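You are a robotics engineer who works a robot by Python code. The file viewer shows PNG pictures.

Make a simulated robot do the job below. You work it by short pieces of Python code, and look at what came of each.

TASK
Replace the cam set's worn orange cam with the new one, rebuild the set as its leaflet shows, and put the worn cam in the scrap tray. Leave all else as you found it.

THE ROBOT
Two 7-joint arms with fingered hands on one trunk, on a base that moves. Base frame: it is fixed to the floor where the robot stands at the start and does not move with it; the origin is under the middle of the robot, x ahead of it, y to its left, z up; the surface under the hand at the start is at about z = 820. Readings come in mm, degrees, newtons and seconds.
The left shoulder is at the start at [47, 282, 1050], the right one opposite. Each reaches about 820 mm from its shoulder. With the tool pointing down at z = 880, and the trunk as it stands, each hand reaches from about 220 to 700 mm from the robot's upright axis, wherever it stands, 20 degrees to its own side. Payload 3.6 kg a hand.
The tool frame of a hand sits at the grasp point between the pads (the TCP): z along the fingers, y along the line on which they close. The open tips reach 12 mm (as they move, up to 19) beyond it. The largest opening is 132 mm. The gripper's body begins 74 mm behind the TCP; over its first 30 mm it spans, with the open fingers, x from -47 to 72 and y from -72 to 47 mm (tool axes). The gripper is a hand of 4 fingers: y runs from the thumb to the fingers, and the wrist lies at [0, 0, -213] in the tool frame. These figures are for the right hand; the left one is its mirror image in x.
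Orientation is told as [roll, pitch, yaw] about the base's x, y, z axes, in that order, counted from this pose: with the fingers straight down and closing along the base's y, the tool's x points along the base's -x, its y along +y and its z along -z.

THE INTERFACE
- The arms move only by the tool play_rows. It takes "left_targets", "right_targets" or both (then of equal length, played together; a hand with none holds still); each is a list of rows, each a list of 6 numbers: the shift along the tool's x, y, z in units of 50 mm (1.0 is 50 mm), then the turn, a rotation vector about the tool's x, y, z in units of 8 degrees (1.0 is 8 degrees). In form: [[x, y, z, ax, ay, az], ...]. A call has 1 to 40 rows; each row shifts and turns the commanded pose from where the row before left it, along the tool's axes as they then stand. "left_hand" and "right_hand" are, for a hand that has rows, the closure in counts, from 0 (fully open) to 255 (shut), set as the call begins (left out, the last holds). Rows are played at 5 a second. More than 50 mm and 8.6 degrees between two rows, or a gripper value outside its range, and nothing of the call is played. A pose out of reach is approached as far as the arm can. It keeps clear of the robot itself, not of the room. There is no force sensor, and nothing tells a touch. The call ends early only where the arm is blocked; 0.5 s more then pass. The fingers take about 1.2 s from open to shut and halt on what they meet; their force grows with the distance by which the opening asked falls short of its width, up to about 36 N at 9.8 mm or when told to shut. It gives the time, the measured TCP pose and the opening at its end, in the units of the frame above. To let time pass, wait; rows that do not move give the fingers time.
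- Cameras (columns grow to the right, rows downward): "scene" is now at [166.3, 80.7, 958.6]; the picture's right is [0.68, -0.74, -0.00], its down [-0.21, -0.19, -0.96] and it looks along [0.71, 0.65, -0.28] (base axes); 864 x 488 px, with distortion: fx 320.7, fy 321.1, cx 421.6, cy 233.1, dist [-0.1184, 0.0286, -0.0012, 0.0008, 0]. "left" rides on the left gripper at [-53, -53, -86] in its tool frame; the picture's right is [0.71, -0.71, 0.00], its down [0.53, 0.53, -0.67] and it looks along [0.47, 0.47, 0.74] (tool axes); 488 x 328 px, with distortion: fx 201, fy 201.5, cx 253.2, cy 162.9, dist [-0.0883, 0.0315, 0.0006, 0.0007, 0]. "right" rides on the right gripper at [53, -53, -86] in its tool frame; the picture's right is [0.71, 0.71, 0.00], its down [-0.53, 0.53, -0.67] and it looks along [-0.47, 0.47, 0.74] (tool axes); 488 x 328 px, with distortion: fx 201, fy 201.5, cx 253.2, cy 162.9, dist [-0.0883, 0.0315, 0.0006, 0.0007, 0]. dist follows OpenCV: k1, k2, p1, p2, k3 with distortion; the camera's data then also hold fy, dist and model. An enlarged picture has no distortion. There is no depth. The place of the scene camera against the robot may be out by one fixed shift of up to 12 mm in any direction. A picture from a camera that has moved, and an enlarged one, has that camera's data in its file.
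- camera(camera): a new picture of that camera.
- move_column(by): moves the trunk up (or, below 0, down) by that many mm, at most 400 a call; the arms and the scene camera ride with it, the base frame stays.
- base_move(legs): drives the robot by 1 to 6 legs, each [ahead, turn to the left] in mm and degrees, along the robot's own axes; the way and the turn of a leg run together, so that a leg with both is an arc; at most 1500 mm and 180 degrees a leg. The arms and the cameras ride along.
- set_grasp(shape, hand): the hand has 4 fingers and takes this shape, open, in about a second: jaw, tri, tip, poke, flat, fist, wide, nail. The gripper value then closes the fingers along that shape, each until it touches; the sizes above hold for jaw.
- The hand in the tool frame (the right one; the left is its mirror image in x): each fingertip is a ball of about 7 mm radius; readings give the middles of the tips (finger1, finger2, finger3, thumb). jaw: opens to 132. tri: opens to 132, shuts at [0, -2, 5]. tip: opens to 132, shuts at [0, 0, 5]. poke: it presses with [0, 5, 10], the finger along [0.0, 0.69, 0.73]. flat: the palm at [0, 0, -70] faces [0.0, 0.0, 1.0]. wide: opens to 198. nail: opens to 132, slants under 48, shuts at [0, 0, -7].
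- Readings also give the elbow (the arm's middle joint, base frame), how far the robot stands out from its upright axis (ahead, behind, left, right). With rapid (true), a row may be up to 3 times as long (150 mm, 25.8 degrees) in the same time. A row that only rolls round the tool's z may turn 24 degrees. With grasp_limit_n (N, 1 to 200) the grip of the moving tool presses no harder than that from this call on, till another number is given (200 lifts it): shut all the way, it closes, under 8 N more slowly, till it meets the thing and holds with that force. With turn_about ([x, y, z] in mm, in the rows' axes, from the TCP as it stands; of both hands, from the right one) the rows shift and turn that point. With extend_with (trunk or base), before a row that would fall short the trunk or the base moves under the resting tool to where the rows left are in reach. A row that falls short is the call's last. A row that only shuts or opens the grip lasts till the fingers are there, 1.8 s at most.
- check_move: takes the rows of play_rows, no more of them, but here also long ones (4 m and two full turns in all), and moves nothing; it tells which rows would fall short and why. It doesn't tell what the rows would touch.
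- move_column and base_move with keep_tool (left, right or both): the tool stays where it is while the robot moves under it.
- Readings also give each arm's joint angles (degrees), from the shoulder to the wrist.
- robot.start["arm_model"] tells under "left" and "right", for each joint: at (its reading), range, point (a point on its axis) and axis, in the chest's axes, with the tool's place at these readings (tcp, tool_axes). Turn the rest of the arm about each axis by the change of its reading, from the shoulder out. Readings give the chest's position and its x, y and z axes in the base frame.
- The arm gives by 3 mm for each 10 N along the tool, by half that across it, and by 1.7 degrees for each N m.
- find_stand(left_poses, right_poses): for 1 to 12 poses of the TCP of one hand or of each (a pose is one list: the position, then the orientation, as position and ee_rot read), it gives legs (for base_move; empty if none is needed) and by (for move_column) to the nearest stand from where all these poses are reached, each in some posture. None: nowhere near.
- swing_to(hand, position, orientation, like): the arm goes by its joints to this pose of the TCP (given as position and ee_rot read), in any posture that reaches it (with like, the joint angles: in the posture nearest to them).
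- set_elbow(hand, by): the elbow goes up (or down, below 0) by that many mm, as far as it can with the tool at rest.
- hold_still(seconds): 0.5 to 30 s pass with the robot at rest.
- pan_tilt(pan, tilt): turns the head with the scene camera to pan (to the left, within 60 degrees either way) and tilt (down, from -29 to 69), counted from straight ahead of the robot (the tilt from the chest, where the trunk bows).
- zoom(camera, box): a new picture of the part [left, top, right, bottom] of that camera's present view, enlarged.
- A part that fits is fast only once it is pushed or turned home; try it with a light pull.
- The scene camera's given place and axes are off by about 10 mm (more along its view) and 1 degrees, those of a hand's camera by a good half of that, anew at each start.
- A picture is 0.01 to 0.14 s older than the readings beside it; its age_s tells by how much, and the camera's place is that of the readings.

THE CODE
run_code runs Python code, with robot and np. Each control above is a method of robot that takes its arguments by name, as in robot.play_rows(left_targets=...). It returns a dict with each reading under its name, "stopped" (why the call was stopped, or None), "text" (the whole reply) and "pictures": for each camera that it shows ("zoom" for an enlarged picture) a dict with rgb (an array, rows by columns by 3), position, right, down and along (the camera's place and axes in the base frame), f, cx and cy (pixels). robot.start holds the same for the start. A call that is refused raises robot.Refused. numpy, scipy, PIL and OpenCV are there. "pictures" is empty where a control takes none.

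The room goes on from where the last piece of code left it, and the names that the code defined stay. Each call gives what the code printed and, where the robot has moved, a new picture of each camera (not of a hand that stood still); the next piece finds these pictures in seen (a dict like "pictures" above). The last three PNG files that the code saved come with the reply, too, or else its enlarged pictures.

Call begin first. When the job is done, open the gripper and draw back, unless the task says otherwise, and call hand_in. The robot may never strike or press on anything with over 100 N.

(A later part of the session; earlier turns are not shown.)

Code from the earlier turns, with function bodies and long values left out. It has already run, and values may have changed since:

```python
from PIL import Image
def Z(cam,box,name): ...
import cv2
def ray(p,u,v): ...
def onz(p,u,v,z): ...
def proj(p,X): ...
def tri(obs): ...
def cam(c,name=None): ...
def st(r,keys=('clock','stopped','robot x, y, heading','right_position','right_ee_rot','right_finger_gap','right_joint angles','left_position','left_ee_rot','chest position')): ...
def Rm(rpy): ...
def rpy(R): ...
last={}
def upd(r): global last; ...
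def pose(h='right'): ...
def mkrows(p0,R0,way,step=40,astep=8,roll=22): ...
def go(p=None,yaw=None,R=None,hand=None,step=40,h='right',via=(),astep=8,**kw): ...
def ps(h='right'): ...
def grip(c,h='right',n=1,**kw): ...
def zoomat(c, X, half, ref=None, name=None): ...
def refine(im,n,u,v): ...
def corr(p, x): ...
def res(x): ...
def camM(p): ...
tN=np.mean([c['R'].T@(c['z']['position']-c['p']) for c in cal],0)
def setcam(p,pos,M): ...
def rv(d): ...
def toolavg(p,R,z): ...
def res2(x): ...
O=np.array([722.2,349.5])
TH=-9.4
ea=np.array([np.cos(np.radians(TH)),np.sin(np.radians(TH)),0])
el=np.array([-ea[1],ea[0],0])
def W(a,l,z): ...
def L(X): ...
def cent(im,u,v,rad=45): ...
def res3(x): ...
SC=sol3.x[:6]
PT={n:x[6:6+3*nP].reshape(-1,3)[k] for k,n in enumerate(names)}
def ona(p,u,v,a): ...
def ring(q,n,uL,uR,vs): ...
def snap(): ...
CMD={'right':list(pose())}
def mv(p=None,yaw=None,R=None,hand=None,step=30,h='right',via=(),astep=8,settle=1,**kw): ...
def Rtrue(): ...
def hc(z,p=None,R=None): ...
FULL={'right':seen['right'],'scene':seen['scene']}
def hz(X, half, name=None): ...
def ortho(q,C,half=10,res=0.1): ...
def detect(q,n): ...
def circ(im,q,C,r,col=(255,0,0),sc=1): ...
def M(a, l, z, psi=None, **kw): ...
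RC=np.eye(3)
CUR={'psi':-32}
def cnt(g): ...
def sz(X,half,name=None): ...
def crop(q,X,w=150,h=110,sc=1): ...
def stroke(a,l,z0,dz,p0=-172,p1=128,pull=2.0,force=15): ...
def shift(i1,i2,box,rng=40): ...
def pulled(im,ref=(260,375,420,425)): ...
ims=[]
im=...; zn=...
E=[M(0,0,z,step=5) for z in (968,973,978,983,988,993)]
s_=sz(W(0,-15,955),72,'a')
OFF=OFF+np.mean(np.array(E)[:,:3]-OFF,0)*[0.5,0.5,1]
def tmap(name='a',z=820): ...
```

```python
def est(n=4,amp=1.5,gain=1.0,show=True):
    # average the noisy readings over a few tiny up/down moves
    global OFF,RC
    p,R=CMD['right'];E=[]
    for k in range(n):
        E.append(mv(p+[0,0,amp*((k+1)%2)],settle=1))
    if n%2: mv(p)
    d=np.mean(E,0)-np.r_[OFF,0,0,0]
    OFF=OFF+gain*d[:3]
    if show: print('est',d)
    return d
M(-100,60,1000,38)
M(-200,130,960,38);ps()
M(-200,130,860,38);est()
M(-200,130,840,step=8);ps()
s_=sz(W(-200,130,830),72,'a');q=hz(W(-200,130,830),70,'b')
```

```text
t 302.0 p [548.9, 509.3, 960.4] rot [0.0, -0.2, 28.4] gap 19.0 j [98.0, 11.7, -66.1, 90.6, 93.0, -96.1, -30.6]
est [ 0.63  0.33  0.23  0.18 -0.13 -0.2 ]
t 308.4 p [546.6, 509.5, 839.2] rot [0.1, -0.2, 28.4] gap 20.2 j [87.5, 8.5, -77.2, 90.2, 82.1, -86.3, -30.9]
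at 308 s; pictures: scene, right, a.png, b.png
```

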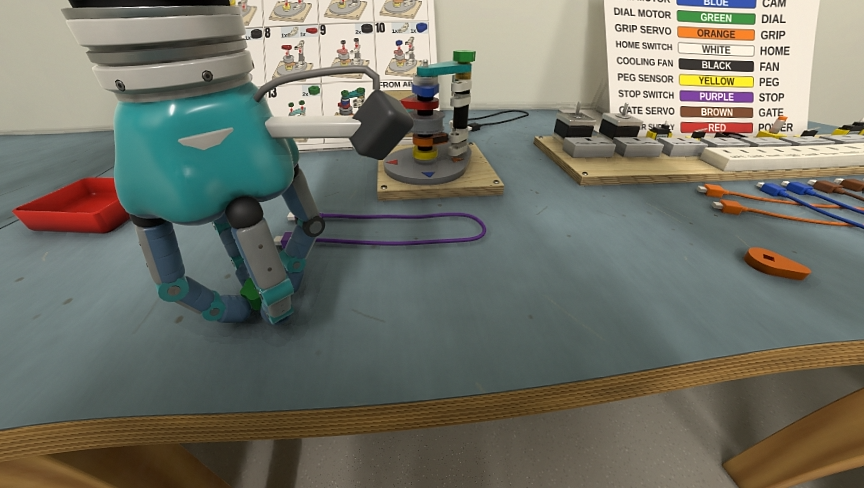

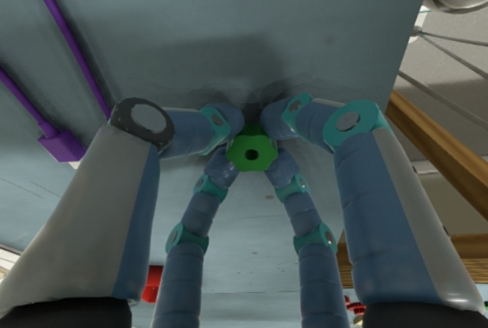

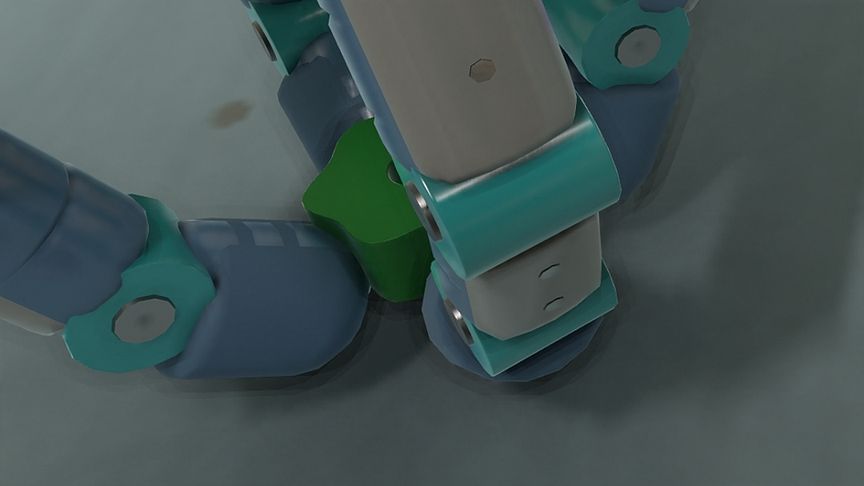

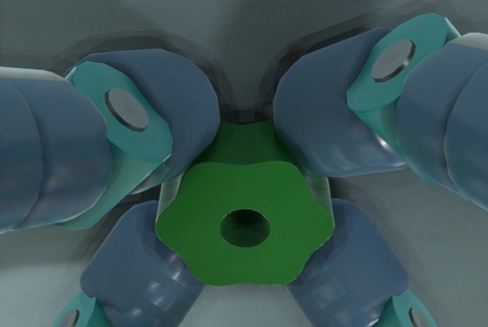

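```python
def tcp(): return CMD['right'][0]+OFF
def gray(q): return cv2.cvtColor(q['rgb'],cv2.COLOR_RGB2GRAY)
def flow(g0,g1,mask):
    pts=cv2.goodFeaturesToTrack(g0,150,0.02,4,mask=mask)
    p1,st_,_=cv2.calcOpticalFlowPyrLK(g0,g1,pts,None,winSize=(13,13),maxLevel=3)
    ok=st_.ravel()==1
    return pts[ok,0],np.median((p1-pts)[ok,0],0)
def handdz(q0,q1,P):
    # vertical travel of the hand between two scene pictures
    g0,g1=gray(q0),gray(q1);R=CMD['right'][1]
    best=None
    for zt in (-100,-40):
        C=P+R@[0,0,zt];u,v=proj(q0,C)
        if 25<v<470: break
    d=np.linalg.norm(C-q0['position']);rad=int((30 if zt==-100 else 55)*320/d)
    f=q0['rgb'].astype(int);teal=((f[...,1]>f[...,0]+35)&(f[...,2]>f[...,0]+30)).astype(np.uint8)
    m=np.zeros_like(g0);cv2.circle(m,(int(u),int(v)),rad,255,-1)
    m[cv2.erode(cv2.morphologyEx(teal,cv2.MORPH_CLOSE,np.ones((11,11),np.uint8)),np.ones((3,3),np.uint8))==0]=0
    _,fh=flow(g0,g1,m)
    mb=np.zeros_like(g0)
    for X in (W(130,150,880),W(130,260,880),W(0,-260,835),W(0,0,850)):
        ub,vb=proj(q0,X);cv2.circle(mb,(int(ub),int(vb)),35,255,-1)
    for zt in (0,-50,-100,-150,-200):
        C2=P+R@[0,0,zt];u2,v2=proj(q0,C2);cv2.circle(mb,(int(u2),int(v2)),int(100*320/np.linalg.norm(C2-q0['position'])),0,-1)
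    fb=flow(g0,g1,mb)[1] if mb.any() else np.zeros(2)
    C=C+25*(q0['position']-C)/d
    J=proj(q0,C+[0,0,1])-proj(q0,C)
    return float((fh-fb*1.0)@J/(J@J))
def down(zmin,dz=1.0,stop=True,verbose=True):
    P0=tcp().copy();qp=corr(cam('scene'),SC);tot=0;out=[]
    while tcp()[2]-dz>=zmin-1e-6:
        P=tcp().copy();mv(CMD['right'][0]-[0,0,dz],settle=2);q=corr(cam('scene'),SC)
        d=handdz(qp,q,P);qp=q;tot+=d;out.append((round(tcp()[2],1),round(d,2),last['right_position'][2]))
        if stop and len(out)>1 and -d<0.45*dz: break
    if verbose: print(out,'total',round(tot,2))
    return P0[2]+tot
print(down(829))
```

```text
[(np.float64(839.0), -0.68, 839.2), (np.float64(838.0), -0.8, 837.7), (np.float64(837.0), -1.79, 836.4), (np.float64(836.0), -0.83, 835.2), (np.float64(835.0), -0.75, 835.7), (np.float64(834.0), -0.86, 833.8), (np.float64(833.0), -1.55, 833.4), (np.float64(832.0), -0.06, 833.3)] total -7.33
832.6694486589879
at 317 s; pictures: scene, right
```

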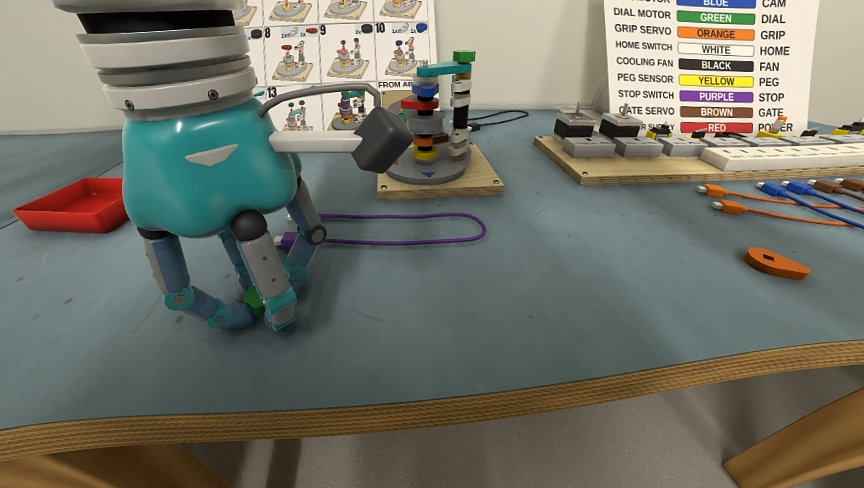

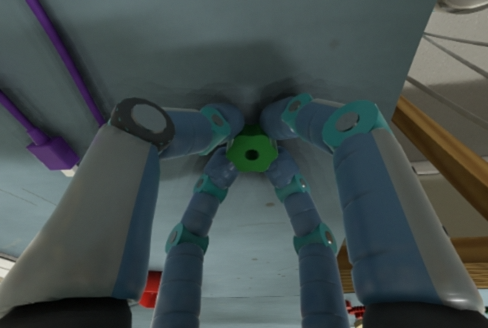

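```python
M(-200,130,833)
grip(cnt(30));grip(cnt(38))
M(-200,130,870,step=10)
q=hz(W(-200,130,830),50,'a')
M(-200,130,990)
upd(robot.pan_tilt(pan=-8,tilt=15))
N2=(27.9,-46.0)
M(*N2,990,-52);est();ps()
def locate(ns=('blue','red','FL','FR','BL','BR'),show=True):
    ob=[]
    for n in ns:
        ref=hc(FULL['right']);u,v=proj(ref,PT[n])
        if not(8<u<480 and 8<v<320) or (PT[n]-ref['position'])@ref['along']<30: continue
        q=hz(PT[n],41);d=detect(q,n)
        if d is None: continue
        ok=(86<d[1]<99) if n in('blue','red','yellow') else (7.8<d[1]<10.3 and np.linalg.norm(d[0]-PT[n])<3)
        if ok: ob.append((n,L(d[0])-L(PT[n])))
    if show: print([(n,np.round(d[:2],2).tolist()) for n,d in ob])
    return ob
locate()
q=hz(PT['n2'],50);im=cv2.resize(q['rgb'],None,fx=2,fy=2,interpolation=cv2.INTER_CUBIC)
circ(im,q,PT['n2'],3.5,sc=2);circ(im,q,W(0,0,950),2,sc=2);Image.fromarray(im).save('b.png')
```

```text
est [ 0.56 -0.54 -0.65  0.36 -0.03 -0.  ]
t 329.2 p [742.4, 299.4, 990.1] rot [0.2, 0.3, -61.4] gap 37.9 j [96.4, 26.1, -66.8, 54.6, 91.2, -98.6, 9.1]
[('BR', [0.95, -1.0])]
at 329 s; pictures: scene, right, a.png, b.png
```

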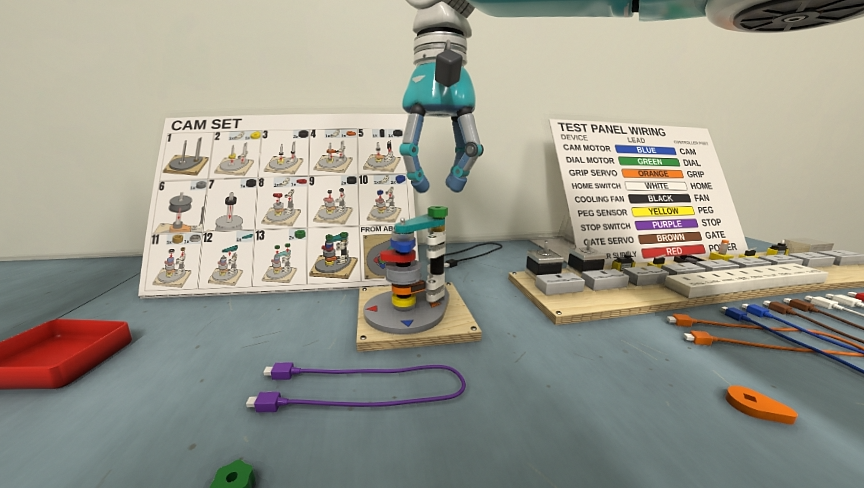

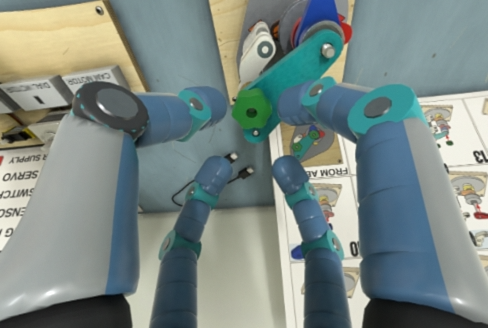

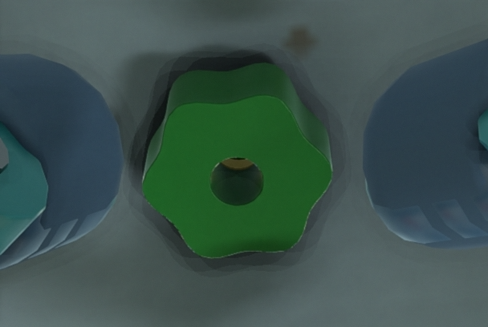

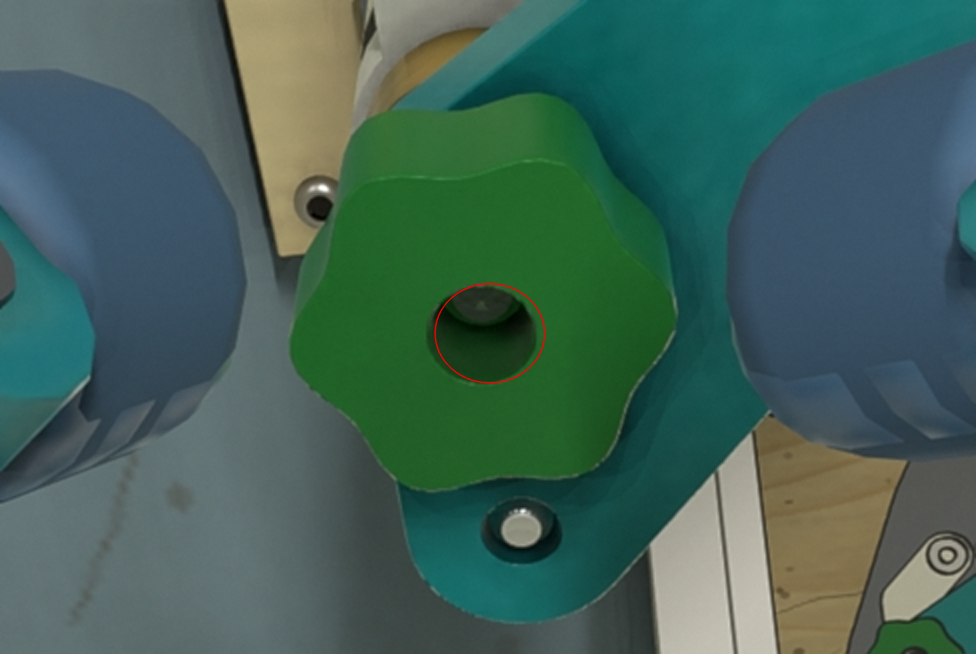

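```python
OFF=OFF+0.5*el
ROFF=np.zeros(3)
def Rt(psi,tilt=None):
    R=Rm([0,0,TH+psi])
    if tilt is not None: R=rv(tilt)@R
    return rv(-ROFF)@R
def M(a,l,z,psi=None,tilt=None,**kw):
    p=W(a,l,z)-OFF
    if psi is None: psi=CUR['psi']
    if tilt is not None: CUR['tilt']=np.array(tilt,float)
    t=CUR.get('tilt')
    via=list(kw.pop('via',[]));d=psi-CUR['psi']
    if abs(d)>150:
        p0=CMD['right'][0]
        via=[((p0*(3-k)+p*k)/3,Rt(CUR['psi']+d*k/3,t)) for k in(1,2)]
    e=mv(p,R=Rt(psi,t),via=via,**kw);CUR['psi']=psi;return e
def est(n=4,amp=1.5,gain=1.0,show=True,gxy=None):
    global OFF,ROFF
    p,R=CMD['right'];E=[]
    for k in range(n):
        E.append(mv(p+[0,0,amp*((k+1)%2)],settle=1))
        c=cam('right');E.append(np.r_[c['position']-Rtrue()@tN-CMD['right'][0],E[-1][3:]])
    if n%2: mv(p)
    m=np.mean(E,0);d=m-np.r_[OFF,ROFF]
    g=np.array([gain if gxy is None else gxy]*2+[gain])
    OFF=OFF+g*d[:3];ROFF=m[3:]
    if show: print('est',d)
    return d
def stroke(a,l,z0,dz,p0=-172,p1=128,pull=2.0,force=15,zc=950):
    grip(cnt(34))
    M(a,l,z0,p0);est(gain=0.8,gxy=0.4);M(a,l,z0)
    grip(255,grasp_limit_n=force);g=last['right_finger_gap']
    M(a,l,z0+dz,p1)
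    i1=crop(sz(W(a,l,zc),72),W(a,l,zc),sc=2)
    i2=i1
    if pull:
        M(a,l,z0+dz+pull,settle=2)
        i2=crop(sz(W(a,l,zc),72),W(a,l,zc),sc=2)
        M(a,l,z0+dz+pull/2)
    print('gap',g,end=' ');ps()
    return np.hstack([i1,i2])
M(*N2,975,-172,hand=cnt(34))
M(*N2,957.5,step=6)
q=hz(PT['n2'],50);im=cv2.resize(q['rgb'],None,fx=2,fy=2,interpolation=cv2.INTER_CUBIC)
circ(im,q,PT['n2'],3.5,sc=2);Image.fromarray(im).save('b.png');ps()
grip(255,grasp_limit_n=15);hz(PT['n2'],50,'c')
M(*N2,957.6,-112,astep=5);ps();hz(PT['n2'],50,'a');
```

```text
t 333.5 p [742.1, 298.7, 958.0] rot [0.0, 0.1, 178.5] gap 35.2 j [94.2, 26.5, -68.2, 57.1, 90.4, -96.2, 130.4]
t 337.7 p [742.0, 298.8, 958.1] rot [0.2, 0.1, -121.8] gap 19.2 j [95.5, 27.1, -69.3, 57.2, 92.1, -95.9, 70.8]
at 338 s; pictures: scene, right, b.png, c.png, a.png
```

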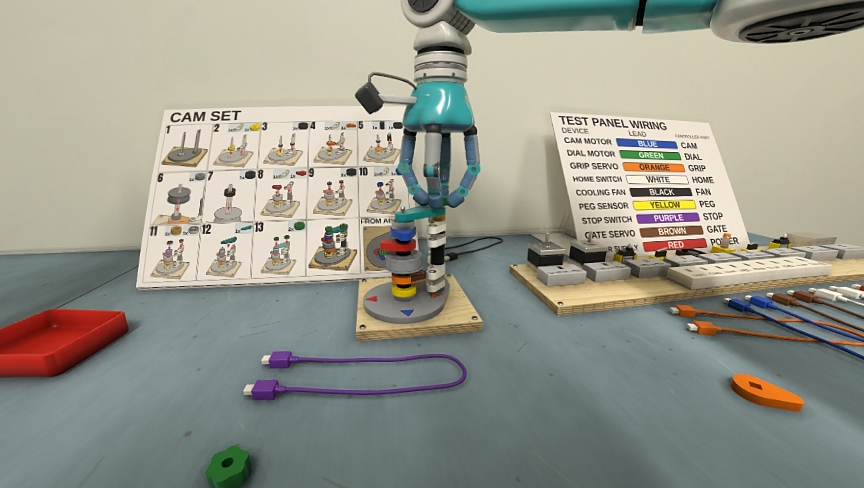

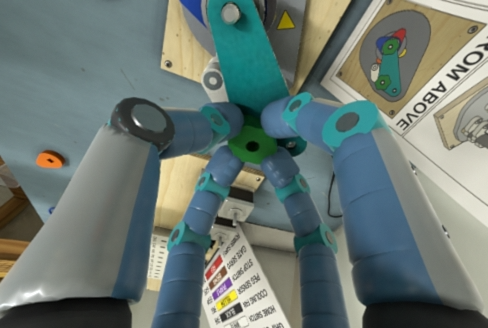

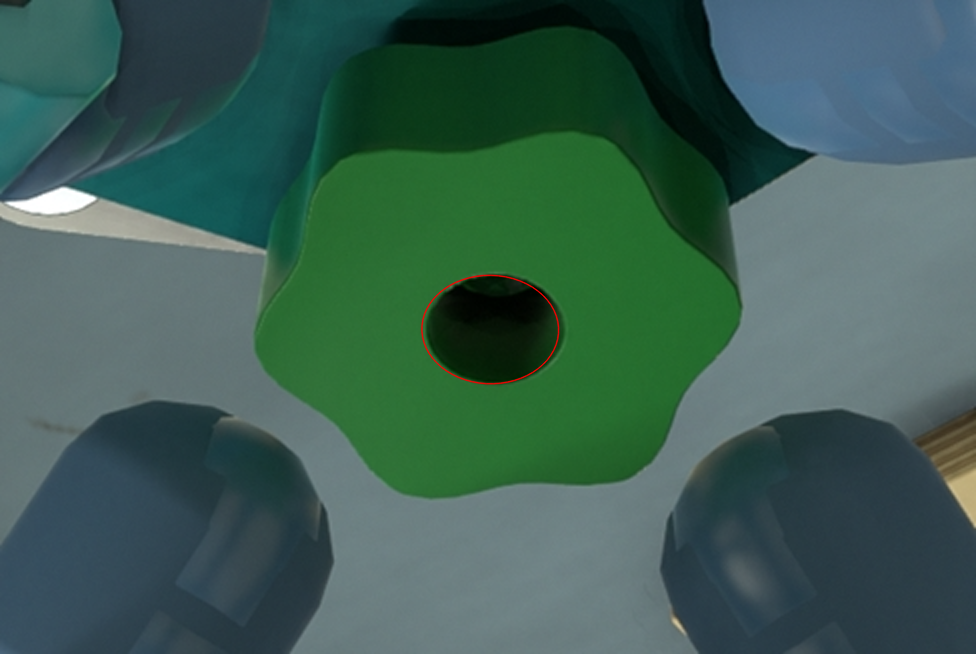

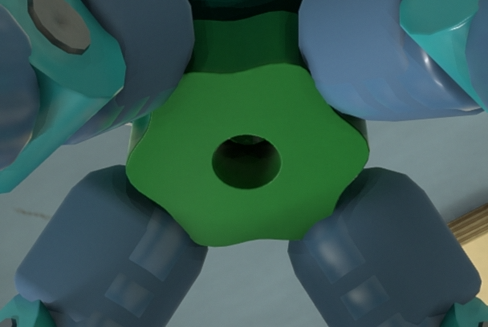

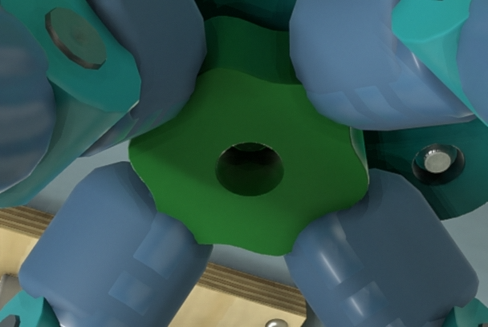

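```python
M(*N2,958.3,124);hz(PT['n2'],50,'b')
zn=958.3;ims=[]
for k in range(3):
    im=stroke(*N2,zn,0.83,-176,124,pull=(0 if k<2 else 2));zn+=0.83;ims.append(im)
print(pulled(im,(260,375,420,425)))
Image.fromarray(np.vstack(ims[-3:])).save('a.png')
```

```text
est [-0.12 -1.61 -0.91 -0.05  0.03  0.3 ]
gap 21.2 t 366.5 p [740.7, 299.2, 957.2] rot [-0.2, -0.2, 114.7] gap 21.4 j [94.2, 26.5, -66.3, 57.2, 89.4, -97.6, -165.6]
est [ 0.91  0.24 -1.47  0.39 -0.14 -0.3 ]
gap 21.1 t 388.5 p [740.8, 299.9, 958.1] rot [-0.2, 0.1, 114.6] gap 21.4 j [93.8, 26.0, -65.9, 56.8, 88.6, -97.7, -165.6]
est [ 0.41 -0.62 -0.73 -0.32 -0.2  -0.1 ]
gap 22.3 t 413.3 p [742.6, 299.6, 959.5] rot [0.3, -0.3, 114.5] gap 22.2 j [94.4, 26.0, -66.2, 56.1, 89.5, -98.1, -165.9]
(np.float64(0.0), np.int64(139))
at 413 s; pictures: scene, right, b.png, a.png
```

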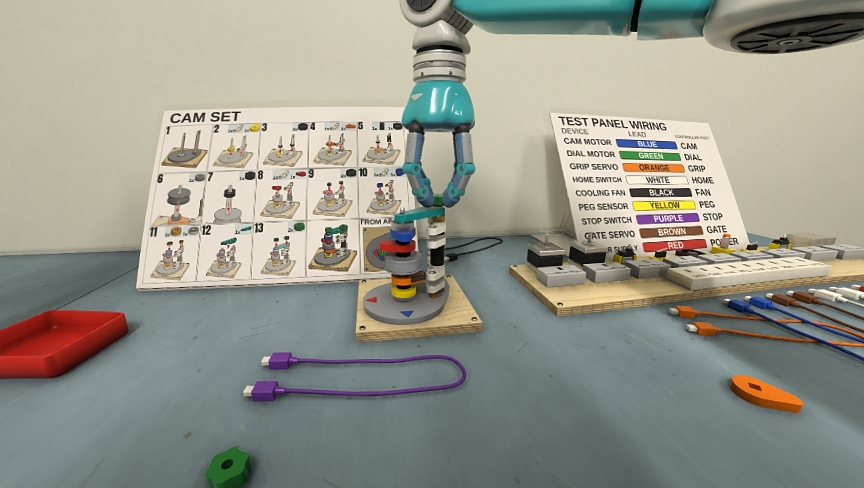

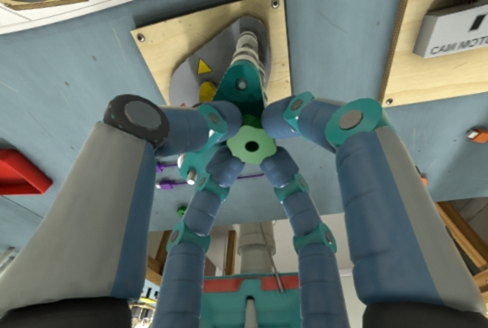

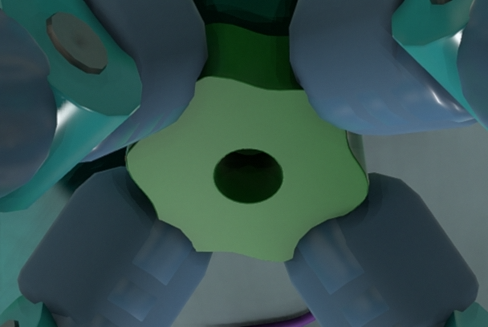

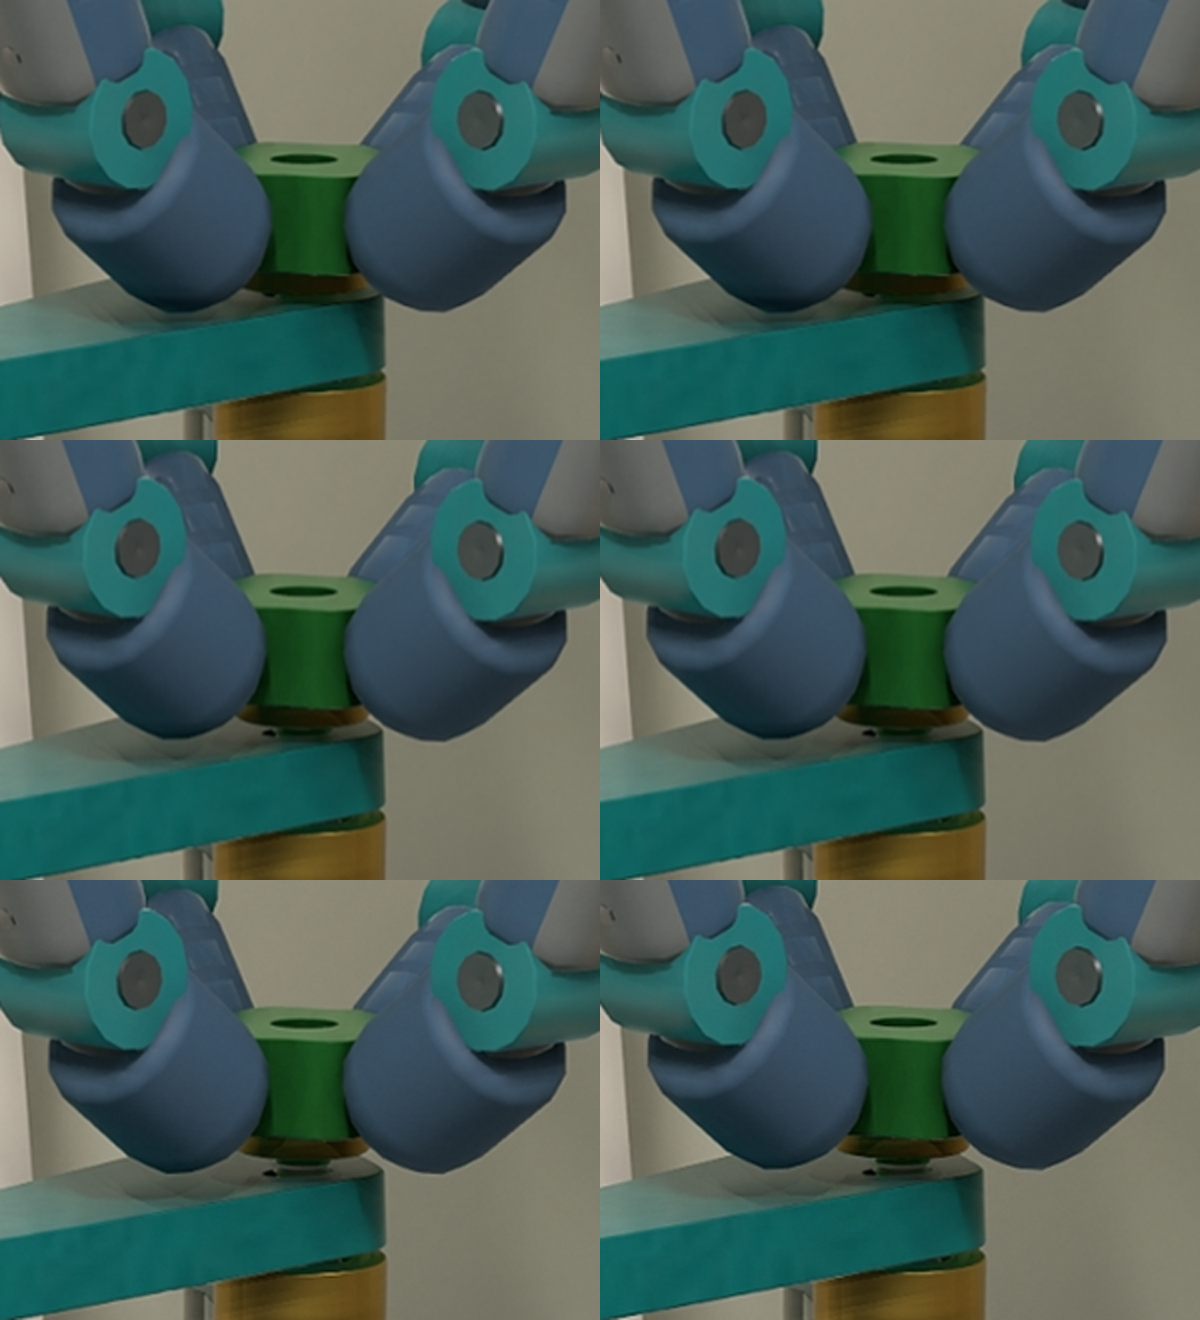

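```python
ims=[]
for k in range(5):
    im=stroke(*N2,zn,0.83,-176,124);zn+=0.83;ims.append(im);pl=pulled(im,(260,345,420,420));print(k,zn,pl)
    if pl[0]>0.7: break
Image.fromarray(np.vstack(ims[-3:])).save('a.png')
```

```text
est [-0.8  -0.49 -0.96 -0.01 -0.15  0.1 ]
gap 17.2 t 438.1 p [741.6, 299.9, 962.9] rot [0.2, -0.3, 114.3] gap 18.1 j [95.1, 25.9, -65.6, 55.6, 89.4, -98.9, -166.0]
0 961.6200000000001 (np.float64(2.1359223300970873), np.int64(131))
at 438 s; pictures: scene, right, a.png
```

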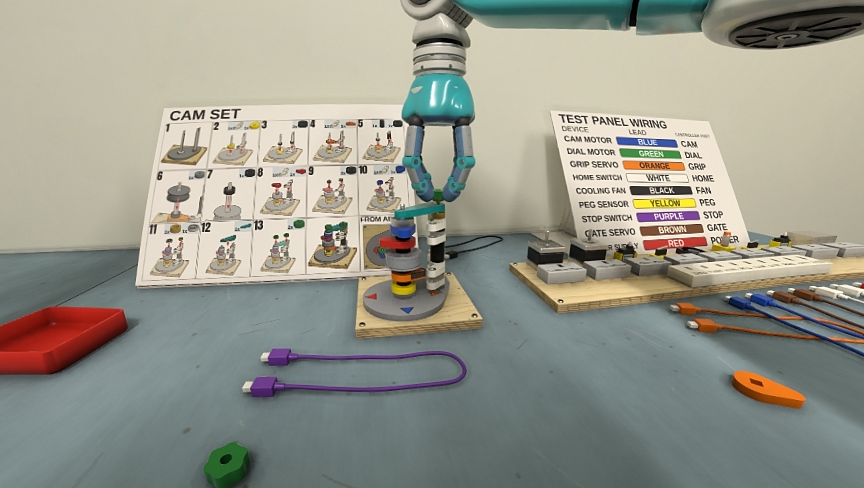

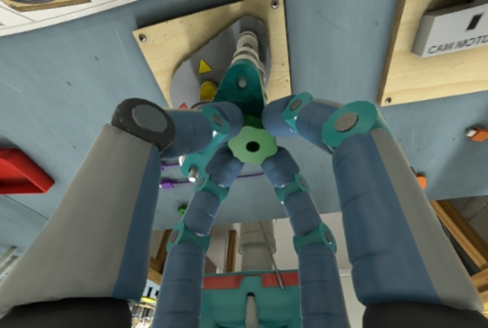

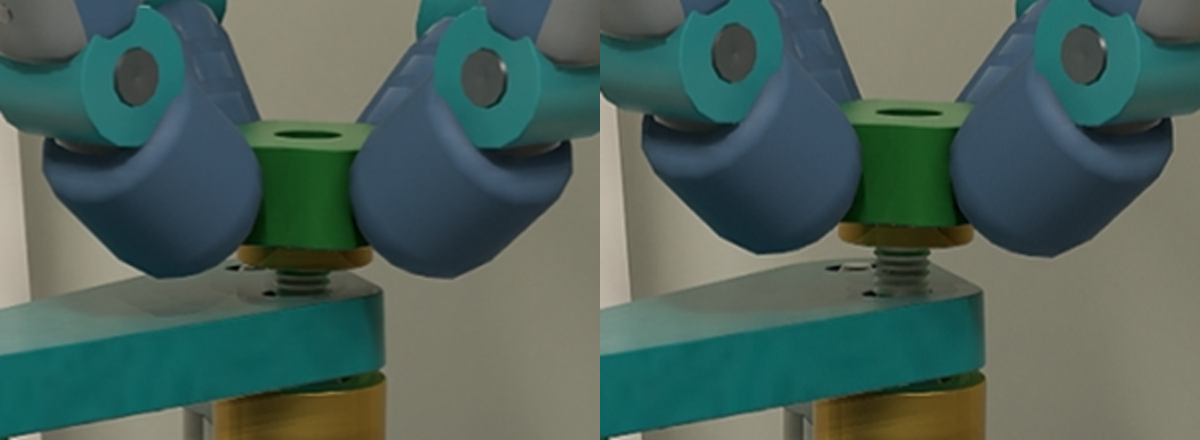

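```python
M(*N2,975,step=4);M(*N2,990);est()
s_=sz(W(15,-25,960),72,'a')
def park(a,l,psi,zc=832.7,open_=(30,38),ztr=990,name='b',up=870):
    M(a,l,ztr,psi);M(a,l,zc+25);est();M(a,l,zc+3,step=8);M(a,l,zc+0.3,step=1.5,settle=2)
    for g in open_: grip(cnt(g))
    M(a,l,up,step=10);q=hz(W(a,l,828),60,name);return q
q=park(-200,70,38)
M(-200,70,990);ps()
```

```text
est [ 0.42 -0.69  0.49  0.16  0.43 -0.3 ]
est [-0.99  0.52 -1.36 -0.13 -0.18  0.3 ]
t 459.8 p [537.2, 452.5, 989.3] rot [-0.2, -0.1, 28.9] gap 38.8 j [97.5, 22.1, -62.9, 101.3, 97.6, -99.0, -29.6]
at 460 s; pictures: scene, right, a.png, b.png
```

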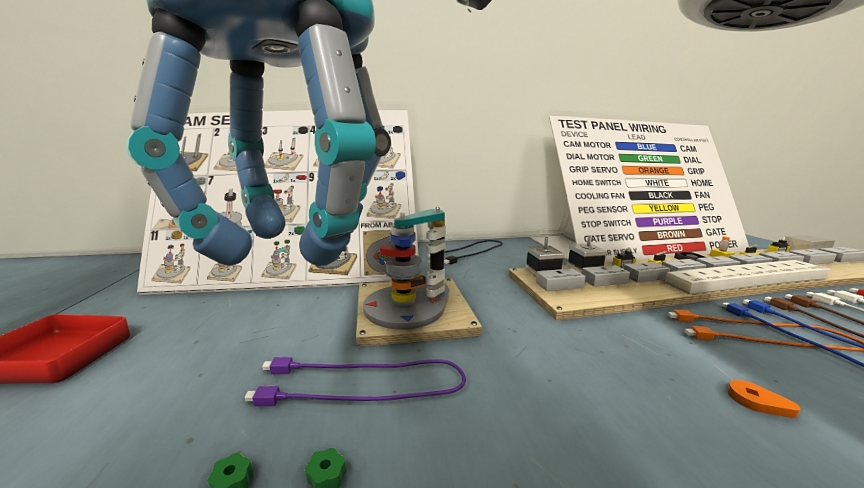

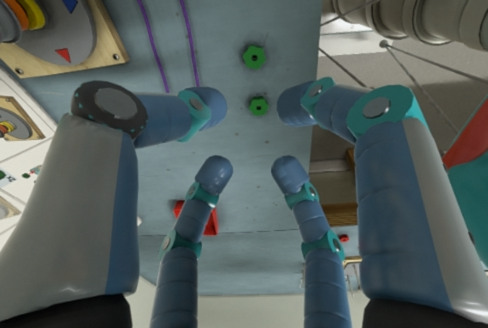

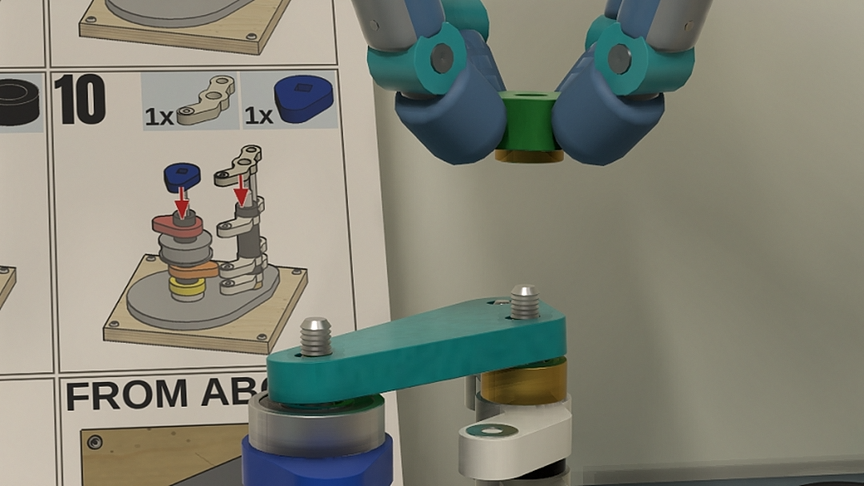

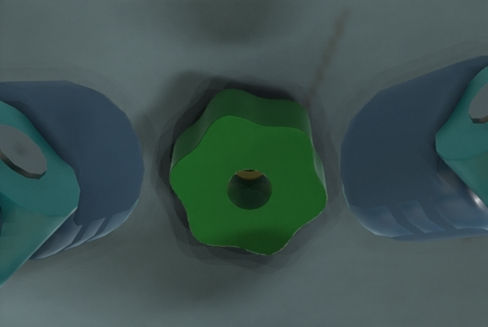

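```python
M(-60,0,1010,-20)
upd(robot.set_grasp(shape='tip',hand='right'))
M(25,-28,1000,-50,hand=cnt(60));est();ps()
def grid(q,a,l,z,half=50,res=0.12,step=10,name='a',marks=()):
    im,P=ortho(q,W(a,l,z),half,res);n=len(im)
    px=lambda A,L_:(int(round((l-L_)/res+(n-1)/2)),int(round((a-A)/res+(n-1)/2)))
    ov=im.copy()
    for k in np.arange(np.ceil((a-half)/step)*step,a+half,step):
        y=px(k,0)[1];cv2.line(ov,(0,y),(n,y),(255,255,0),1);cv2.putText(im,'%g'%k,(0,y-2),0,0.4,(255,0,255))
    for k in np.arange(np.ceil((l-half)/step)*step,l+half,step):
        x=px(0,k)[0];cv2.line(ov,(x,0),(x,n),(255,255,0),1);cv2.putText(im,'%g'%k,(x+2,12),0,0.4,(255,0,255))
    im=cv2.addWeighted(im,0.7,ov,0.3,0)
    for A,L_,r in marks: cv2.circle(im,px(A,L_),int(round(r/res)),(255,0,0),1,cv2.LINE_AA)
    if name: Image.fromarray(im).save(name+'.png')
    return im
q=hz(W(25,-25,943),100,'b');grid(q,25,-25,943);locate()
```

```text
est [-0.14  0.07 -0.75  0.11  0.01 -0.1 ]
t 467.5 p [741.7, 317.7, 999.9] rot [0.0, 0.1, -59.5] gap 60.8 j [99.8, 23.8, -67.7, 51.7, 93.1, -99.7, 7.7]
[('BL', [0.8, -0.09])]
at 468 s; pictures: scene, right, b.png, a.png
```

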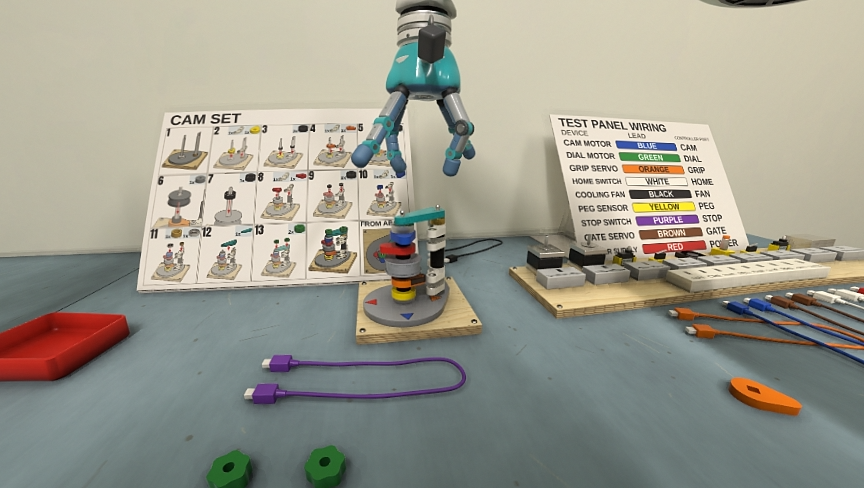

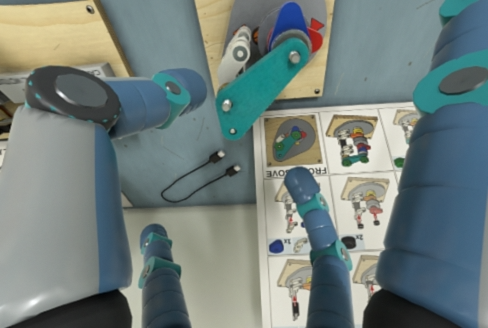

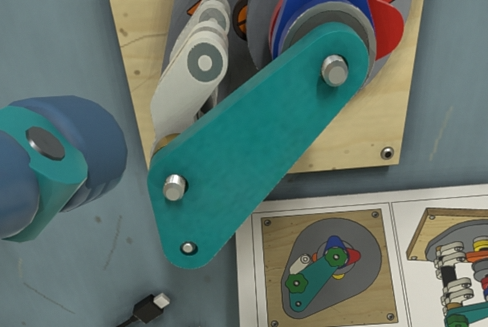

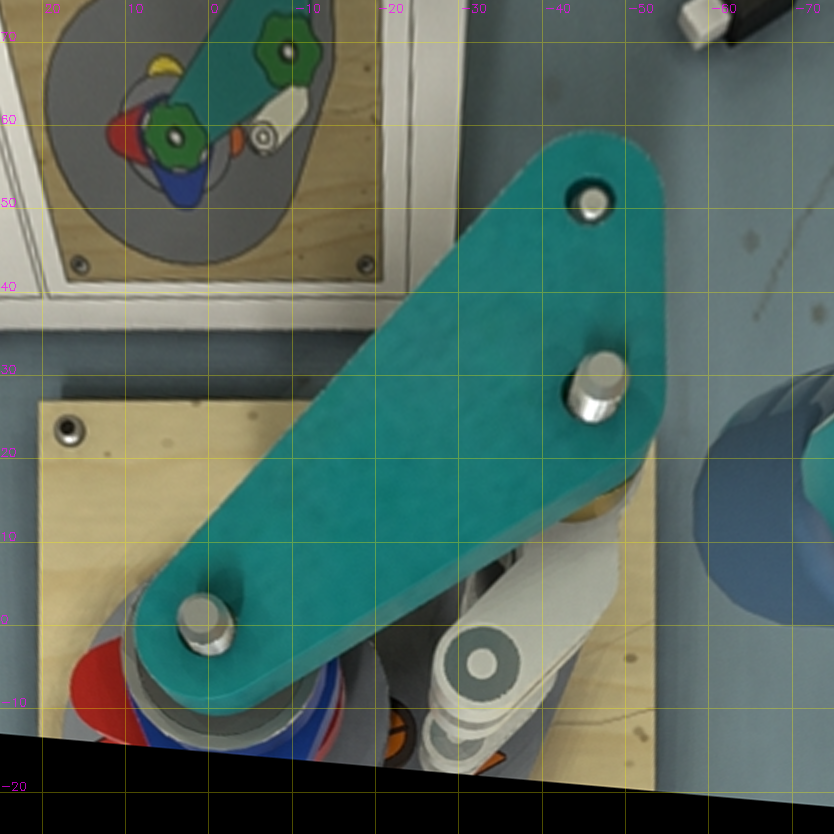

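```python
OFF=OFF-0.5*ea+0.2*el
BG=(25.0,-29.7)
M(*BG,965,-50,hand=cnt(40));est(gxy=0.3);M(*BG,946,step=6);ps();print(last['right_fingertips'])
sz(W(15,-25,945),72,'a')
grip(255,grasp_limit_n=15);ps();print(last['right_fingertips'])
qb0=hz(W(25,-25,943),110)
M(*BG,950,step=1.5,settle=2);ps()
sz(W(15,-25,945),72,'b');hz(W(25,-25,943),110,'c');
```

```text
est [ 0.23 -0.39  0.77  0.12 -0.01 -0.1 ]
t 472.1 p [741.8, 314.1, 947.1] rot [0.0, 0.1, -59.5] gap 40.6 j [94.3, 24.2, -70.2, 55.7, 91.2, -94.2, 9.3]
[[96.4, -0.1, -9.3], [-0.3, 26.8, 4.3], [-96.3, -0.5, -9.0], [0.3, -26.5, 4.7]]
t 473.2 p [741.7, 314.3, 946.6] rot [0.1, 0.1, -59.5] gap 26.7 j [94.2, 24.2, -70.2, 55.8, 91.2, -94.2, 9.4]
[[92.9, -0.1, -6.3], [-0.2, 19.3, 5.2], [-94.7, 0.4, -7.5], [-0.4, -18.4, 4.9]]
t 474.7 p [741.7, 315.9, 949.9] rot [0.0, 0.1, -59.5] gap 26.7 j [94.5, 24.0, -70.0, 55.3, 91.3, -94.5, 9.1]
at 475 s; pictures: scene, right, a.png, b.png, c.png
```

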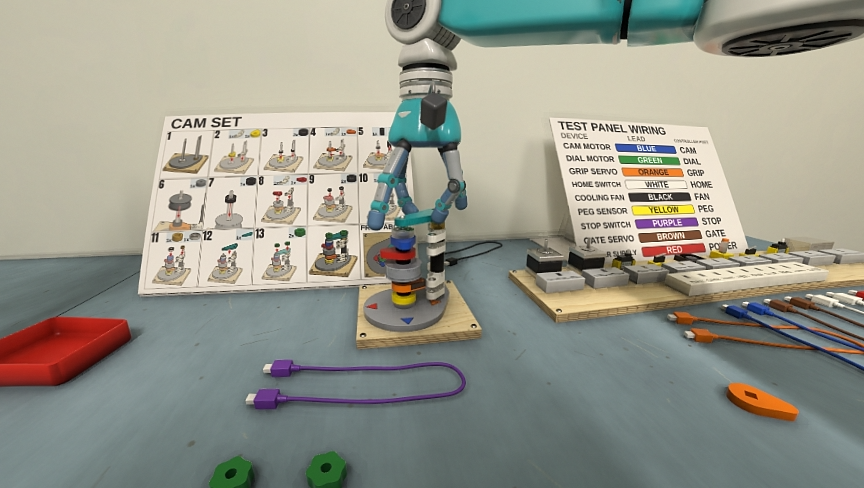

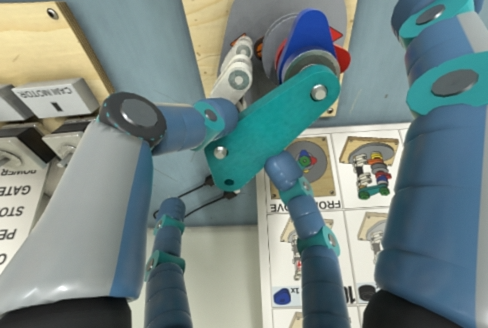

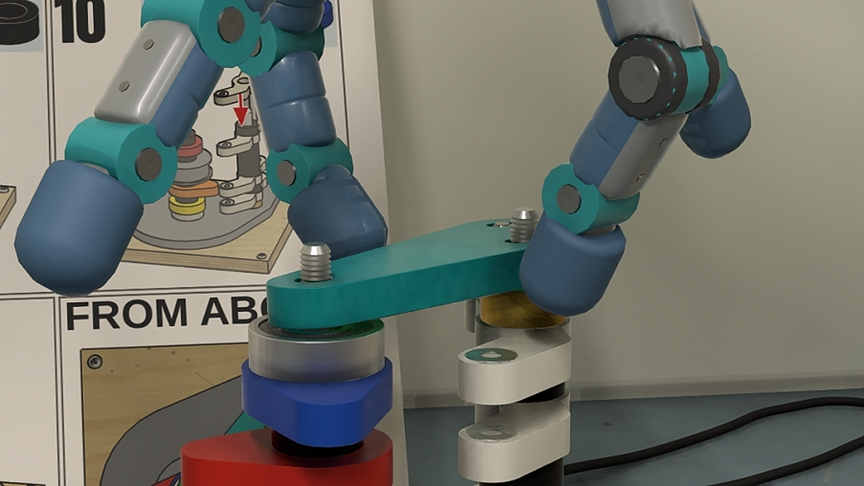

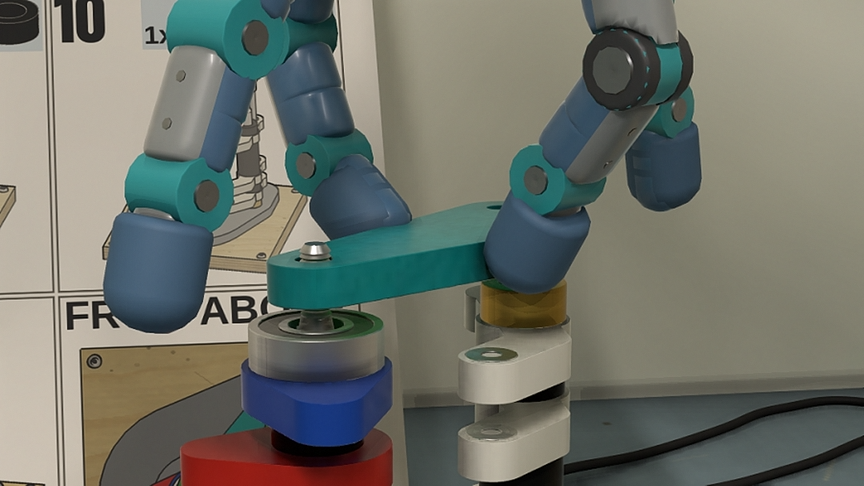

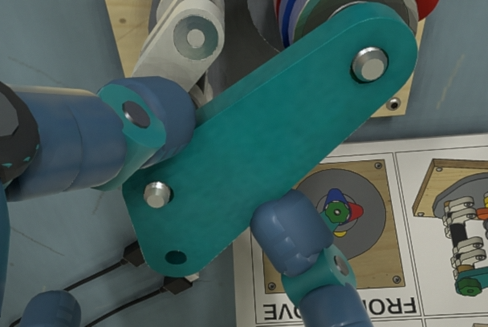

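```python
print(last['right_fingertips'])
M(*BG,962,step=2);M(*BG,975,step=5,settle=2);ps();print(last['right_fingertips'])
sz(W(15,-25,950),72,'b');q=hz(W(25,-25,972),110,'c');grid(q,25,-25,972,name='a',marks=[(0,0,3.3),(28,-46,3.3),(52,-46,2.8)]);
```

```text
[[77.1, -0.5, 2.3], [0.4, 18.9, 3.4], [-75.4, 0.3, 4.2], [-0.4, -18.4, 4.9]]
t 477.4 p [742.2, 314.9, 975.2] rot [0.1, 0.1, -59.5] gap 26.4 j [96.8, 24.1, -68.8, 53.8, 92.0, -96.9, 8.3]
[[75.3, 0.1, 4.1], [-0.7, 19.3, 4.9], [-75.4, 0.3, 4.2], [-0.4, -18.4, 4.9]]
at 477 s; pictures: scene, right, b.png, c.png, a.png
```

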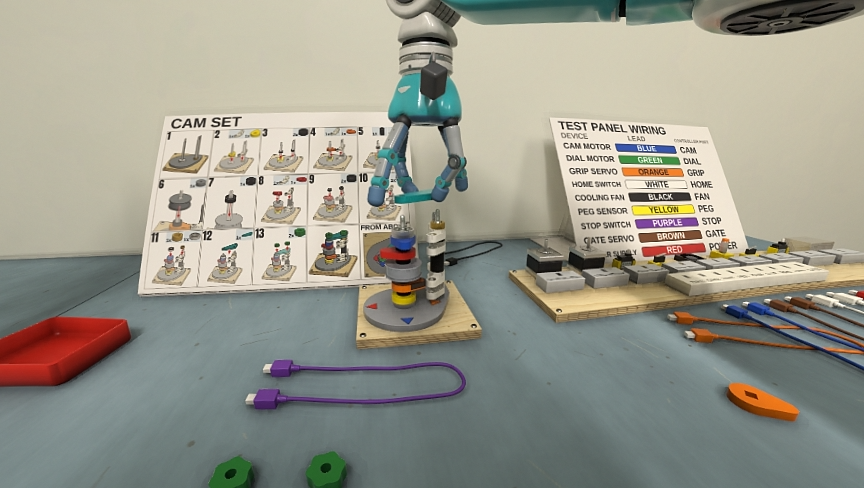

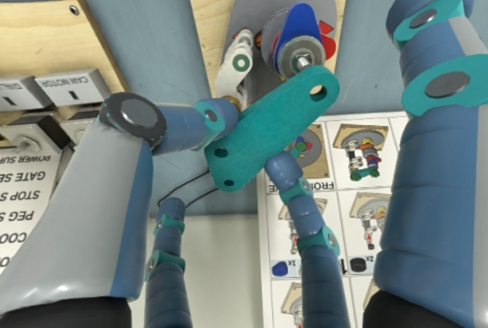

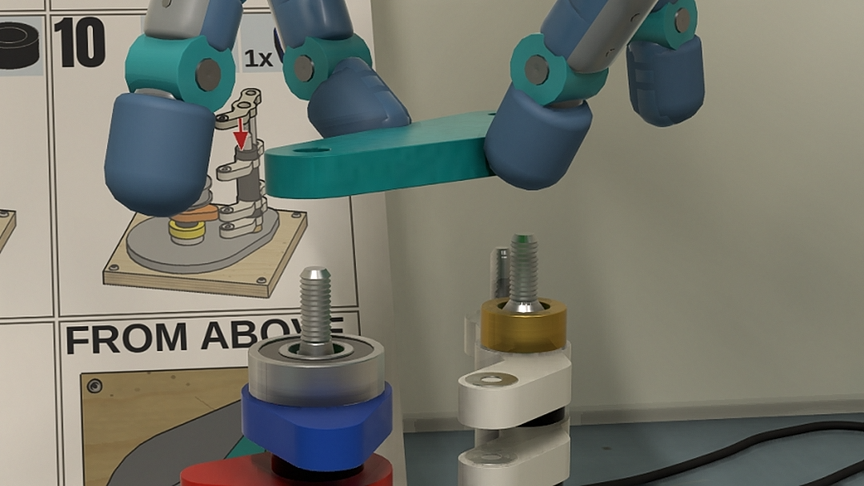

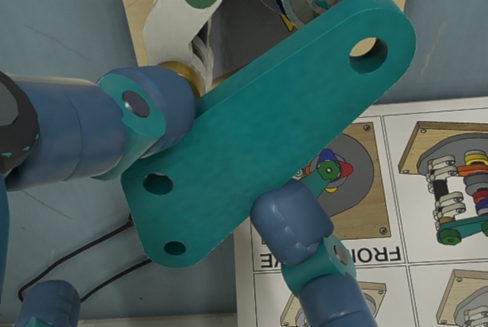

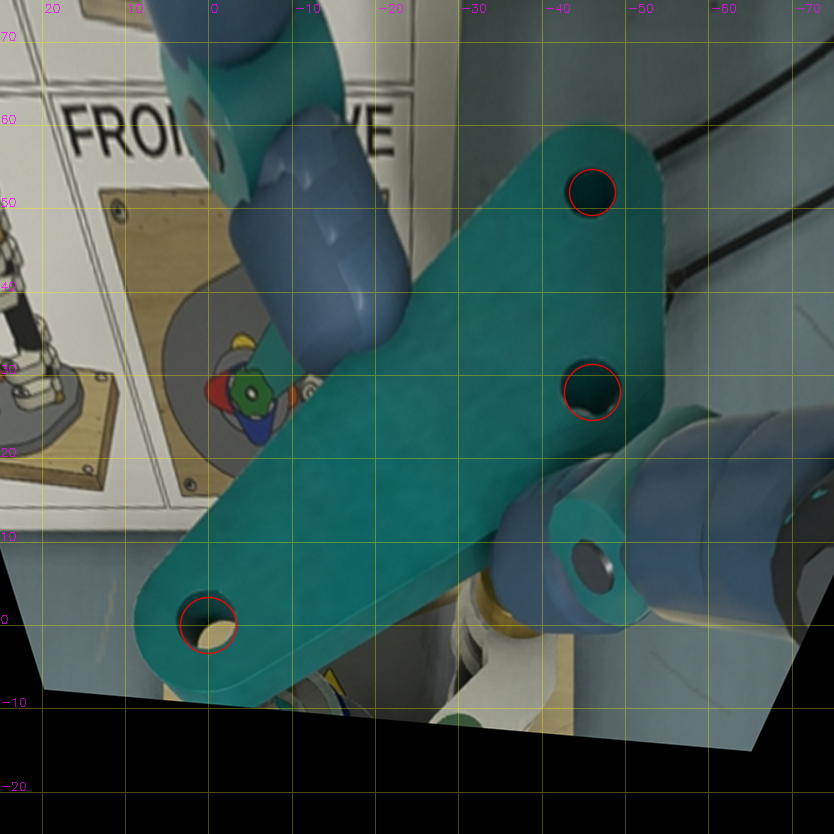

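```python
REF={'bridge':dict(q=q,tcp=tcp().copy(),R=Rtrue())}
M(*BG,995)
q=park(-100,-190,-90,open_=(34,44),up=880,ztr=995)
q=hz(W(-100,-190,828),100,'b');grid(q,-100,-190,828,name='a');ps()
```

```text
est [ 0.84 -0.24 -0.84 -0.12  0.02  0.  ]
t 489.4 p [592.7, 178.4, 879.3] rot [0.0, -0.1, -99.3] gap 43.8 j [76.2, 60.8, -69.1, 108.2, 89.2, -87.2, 61.7]
at 489 s; pictures: scene, right, b.png, a.png
```

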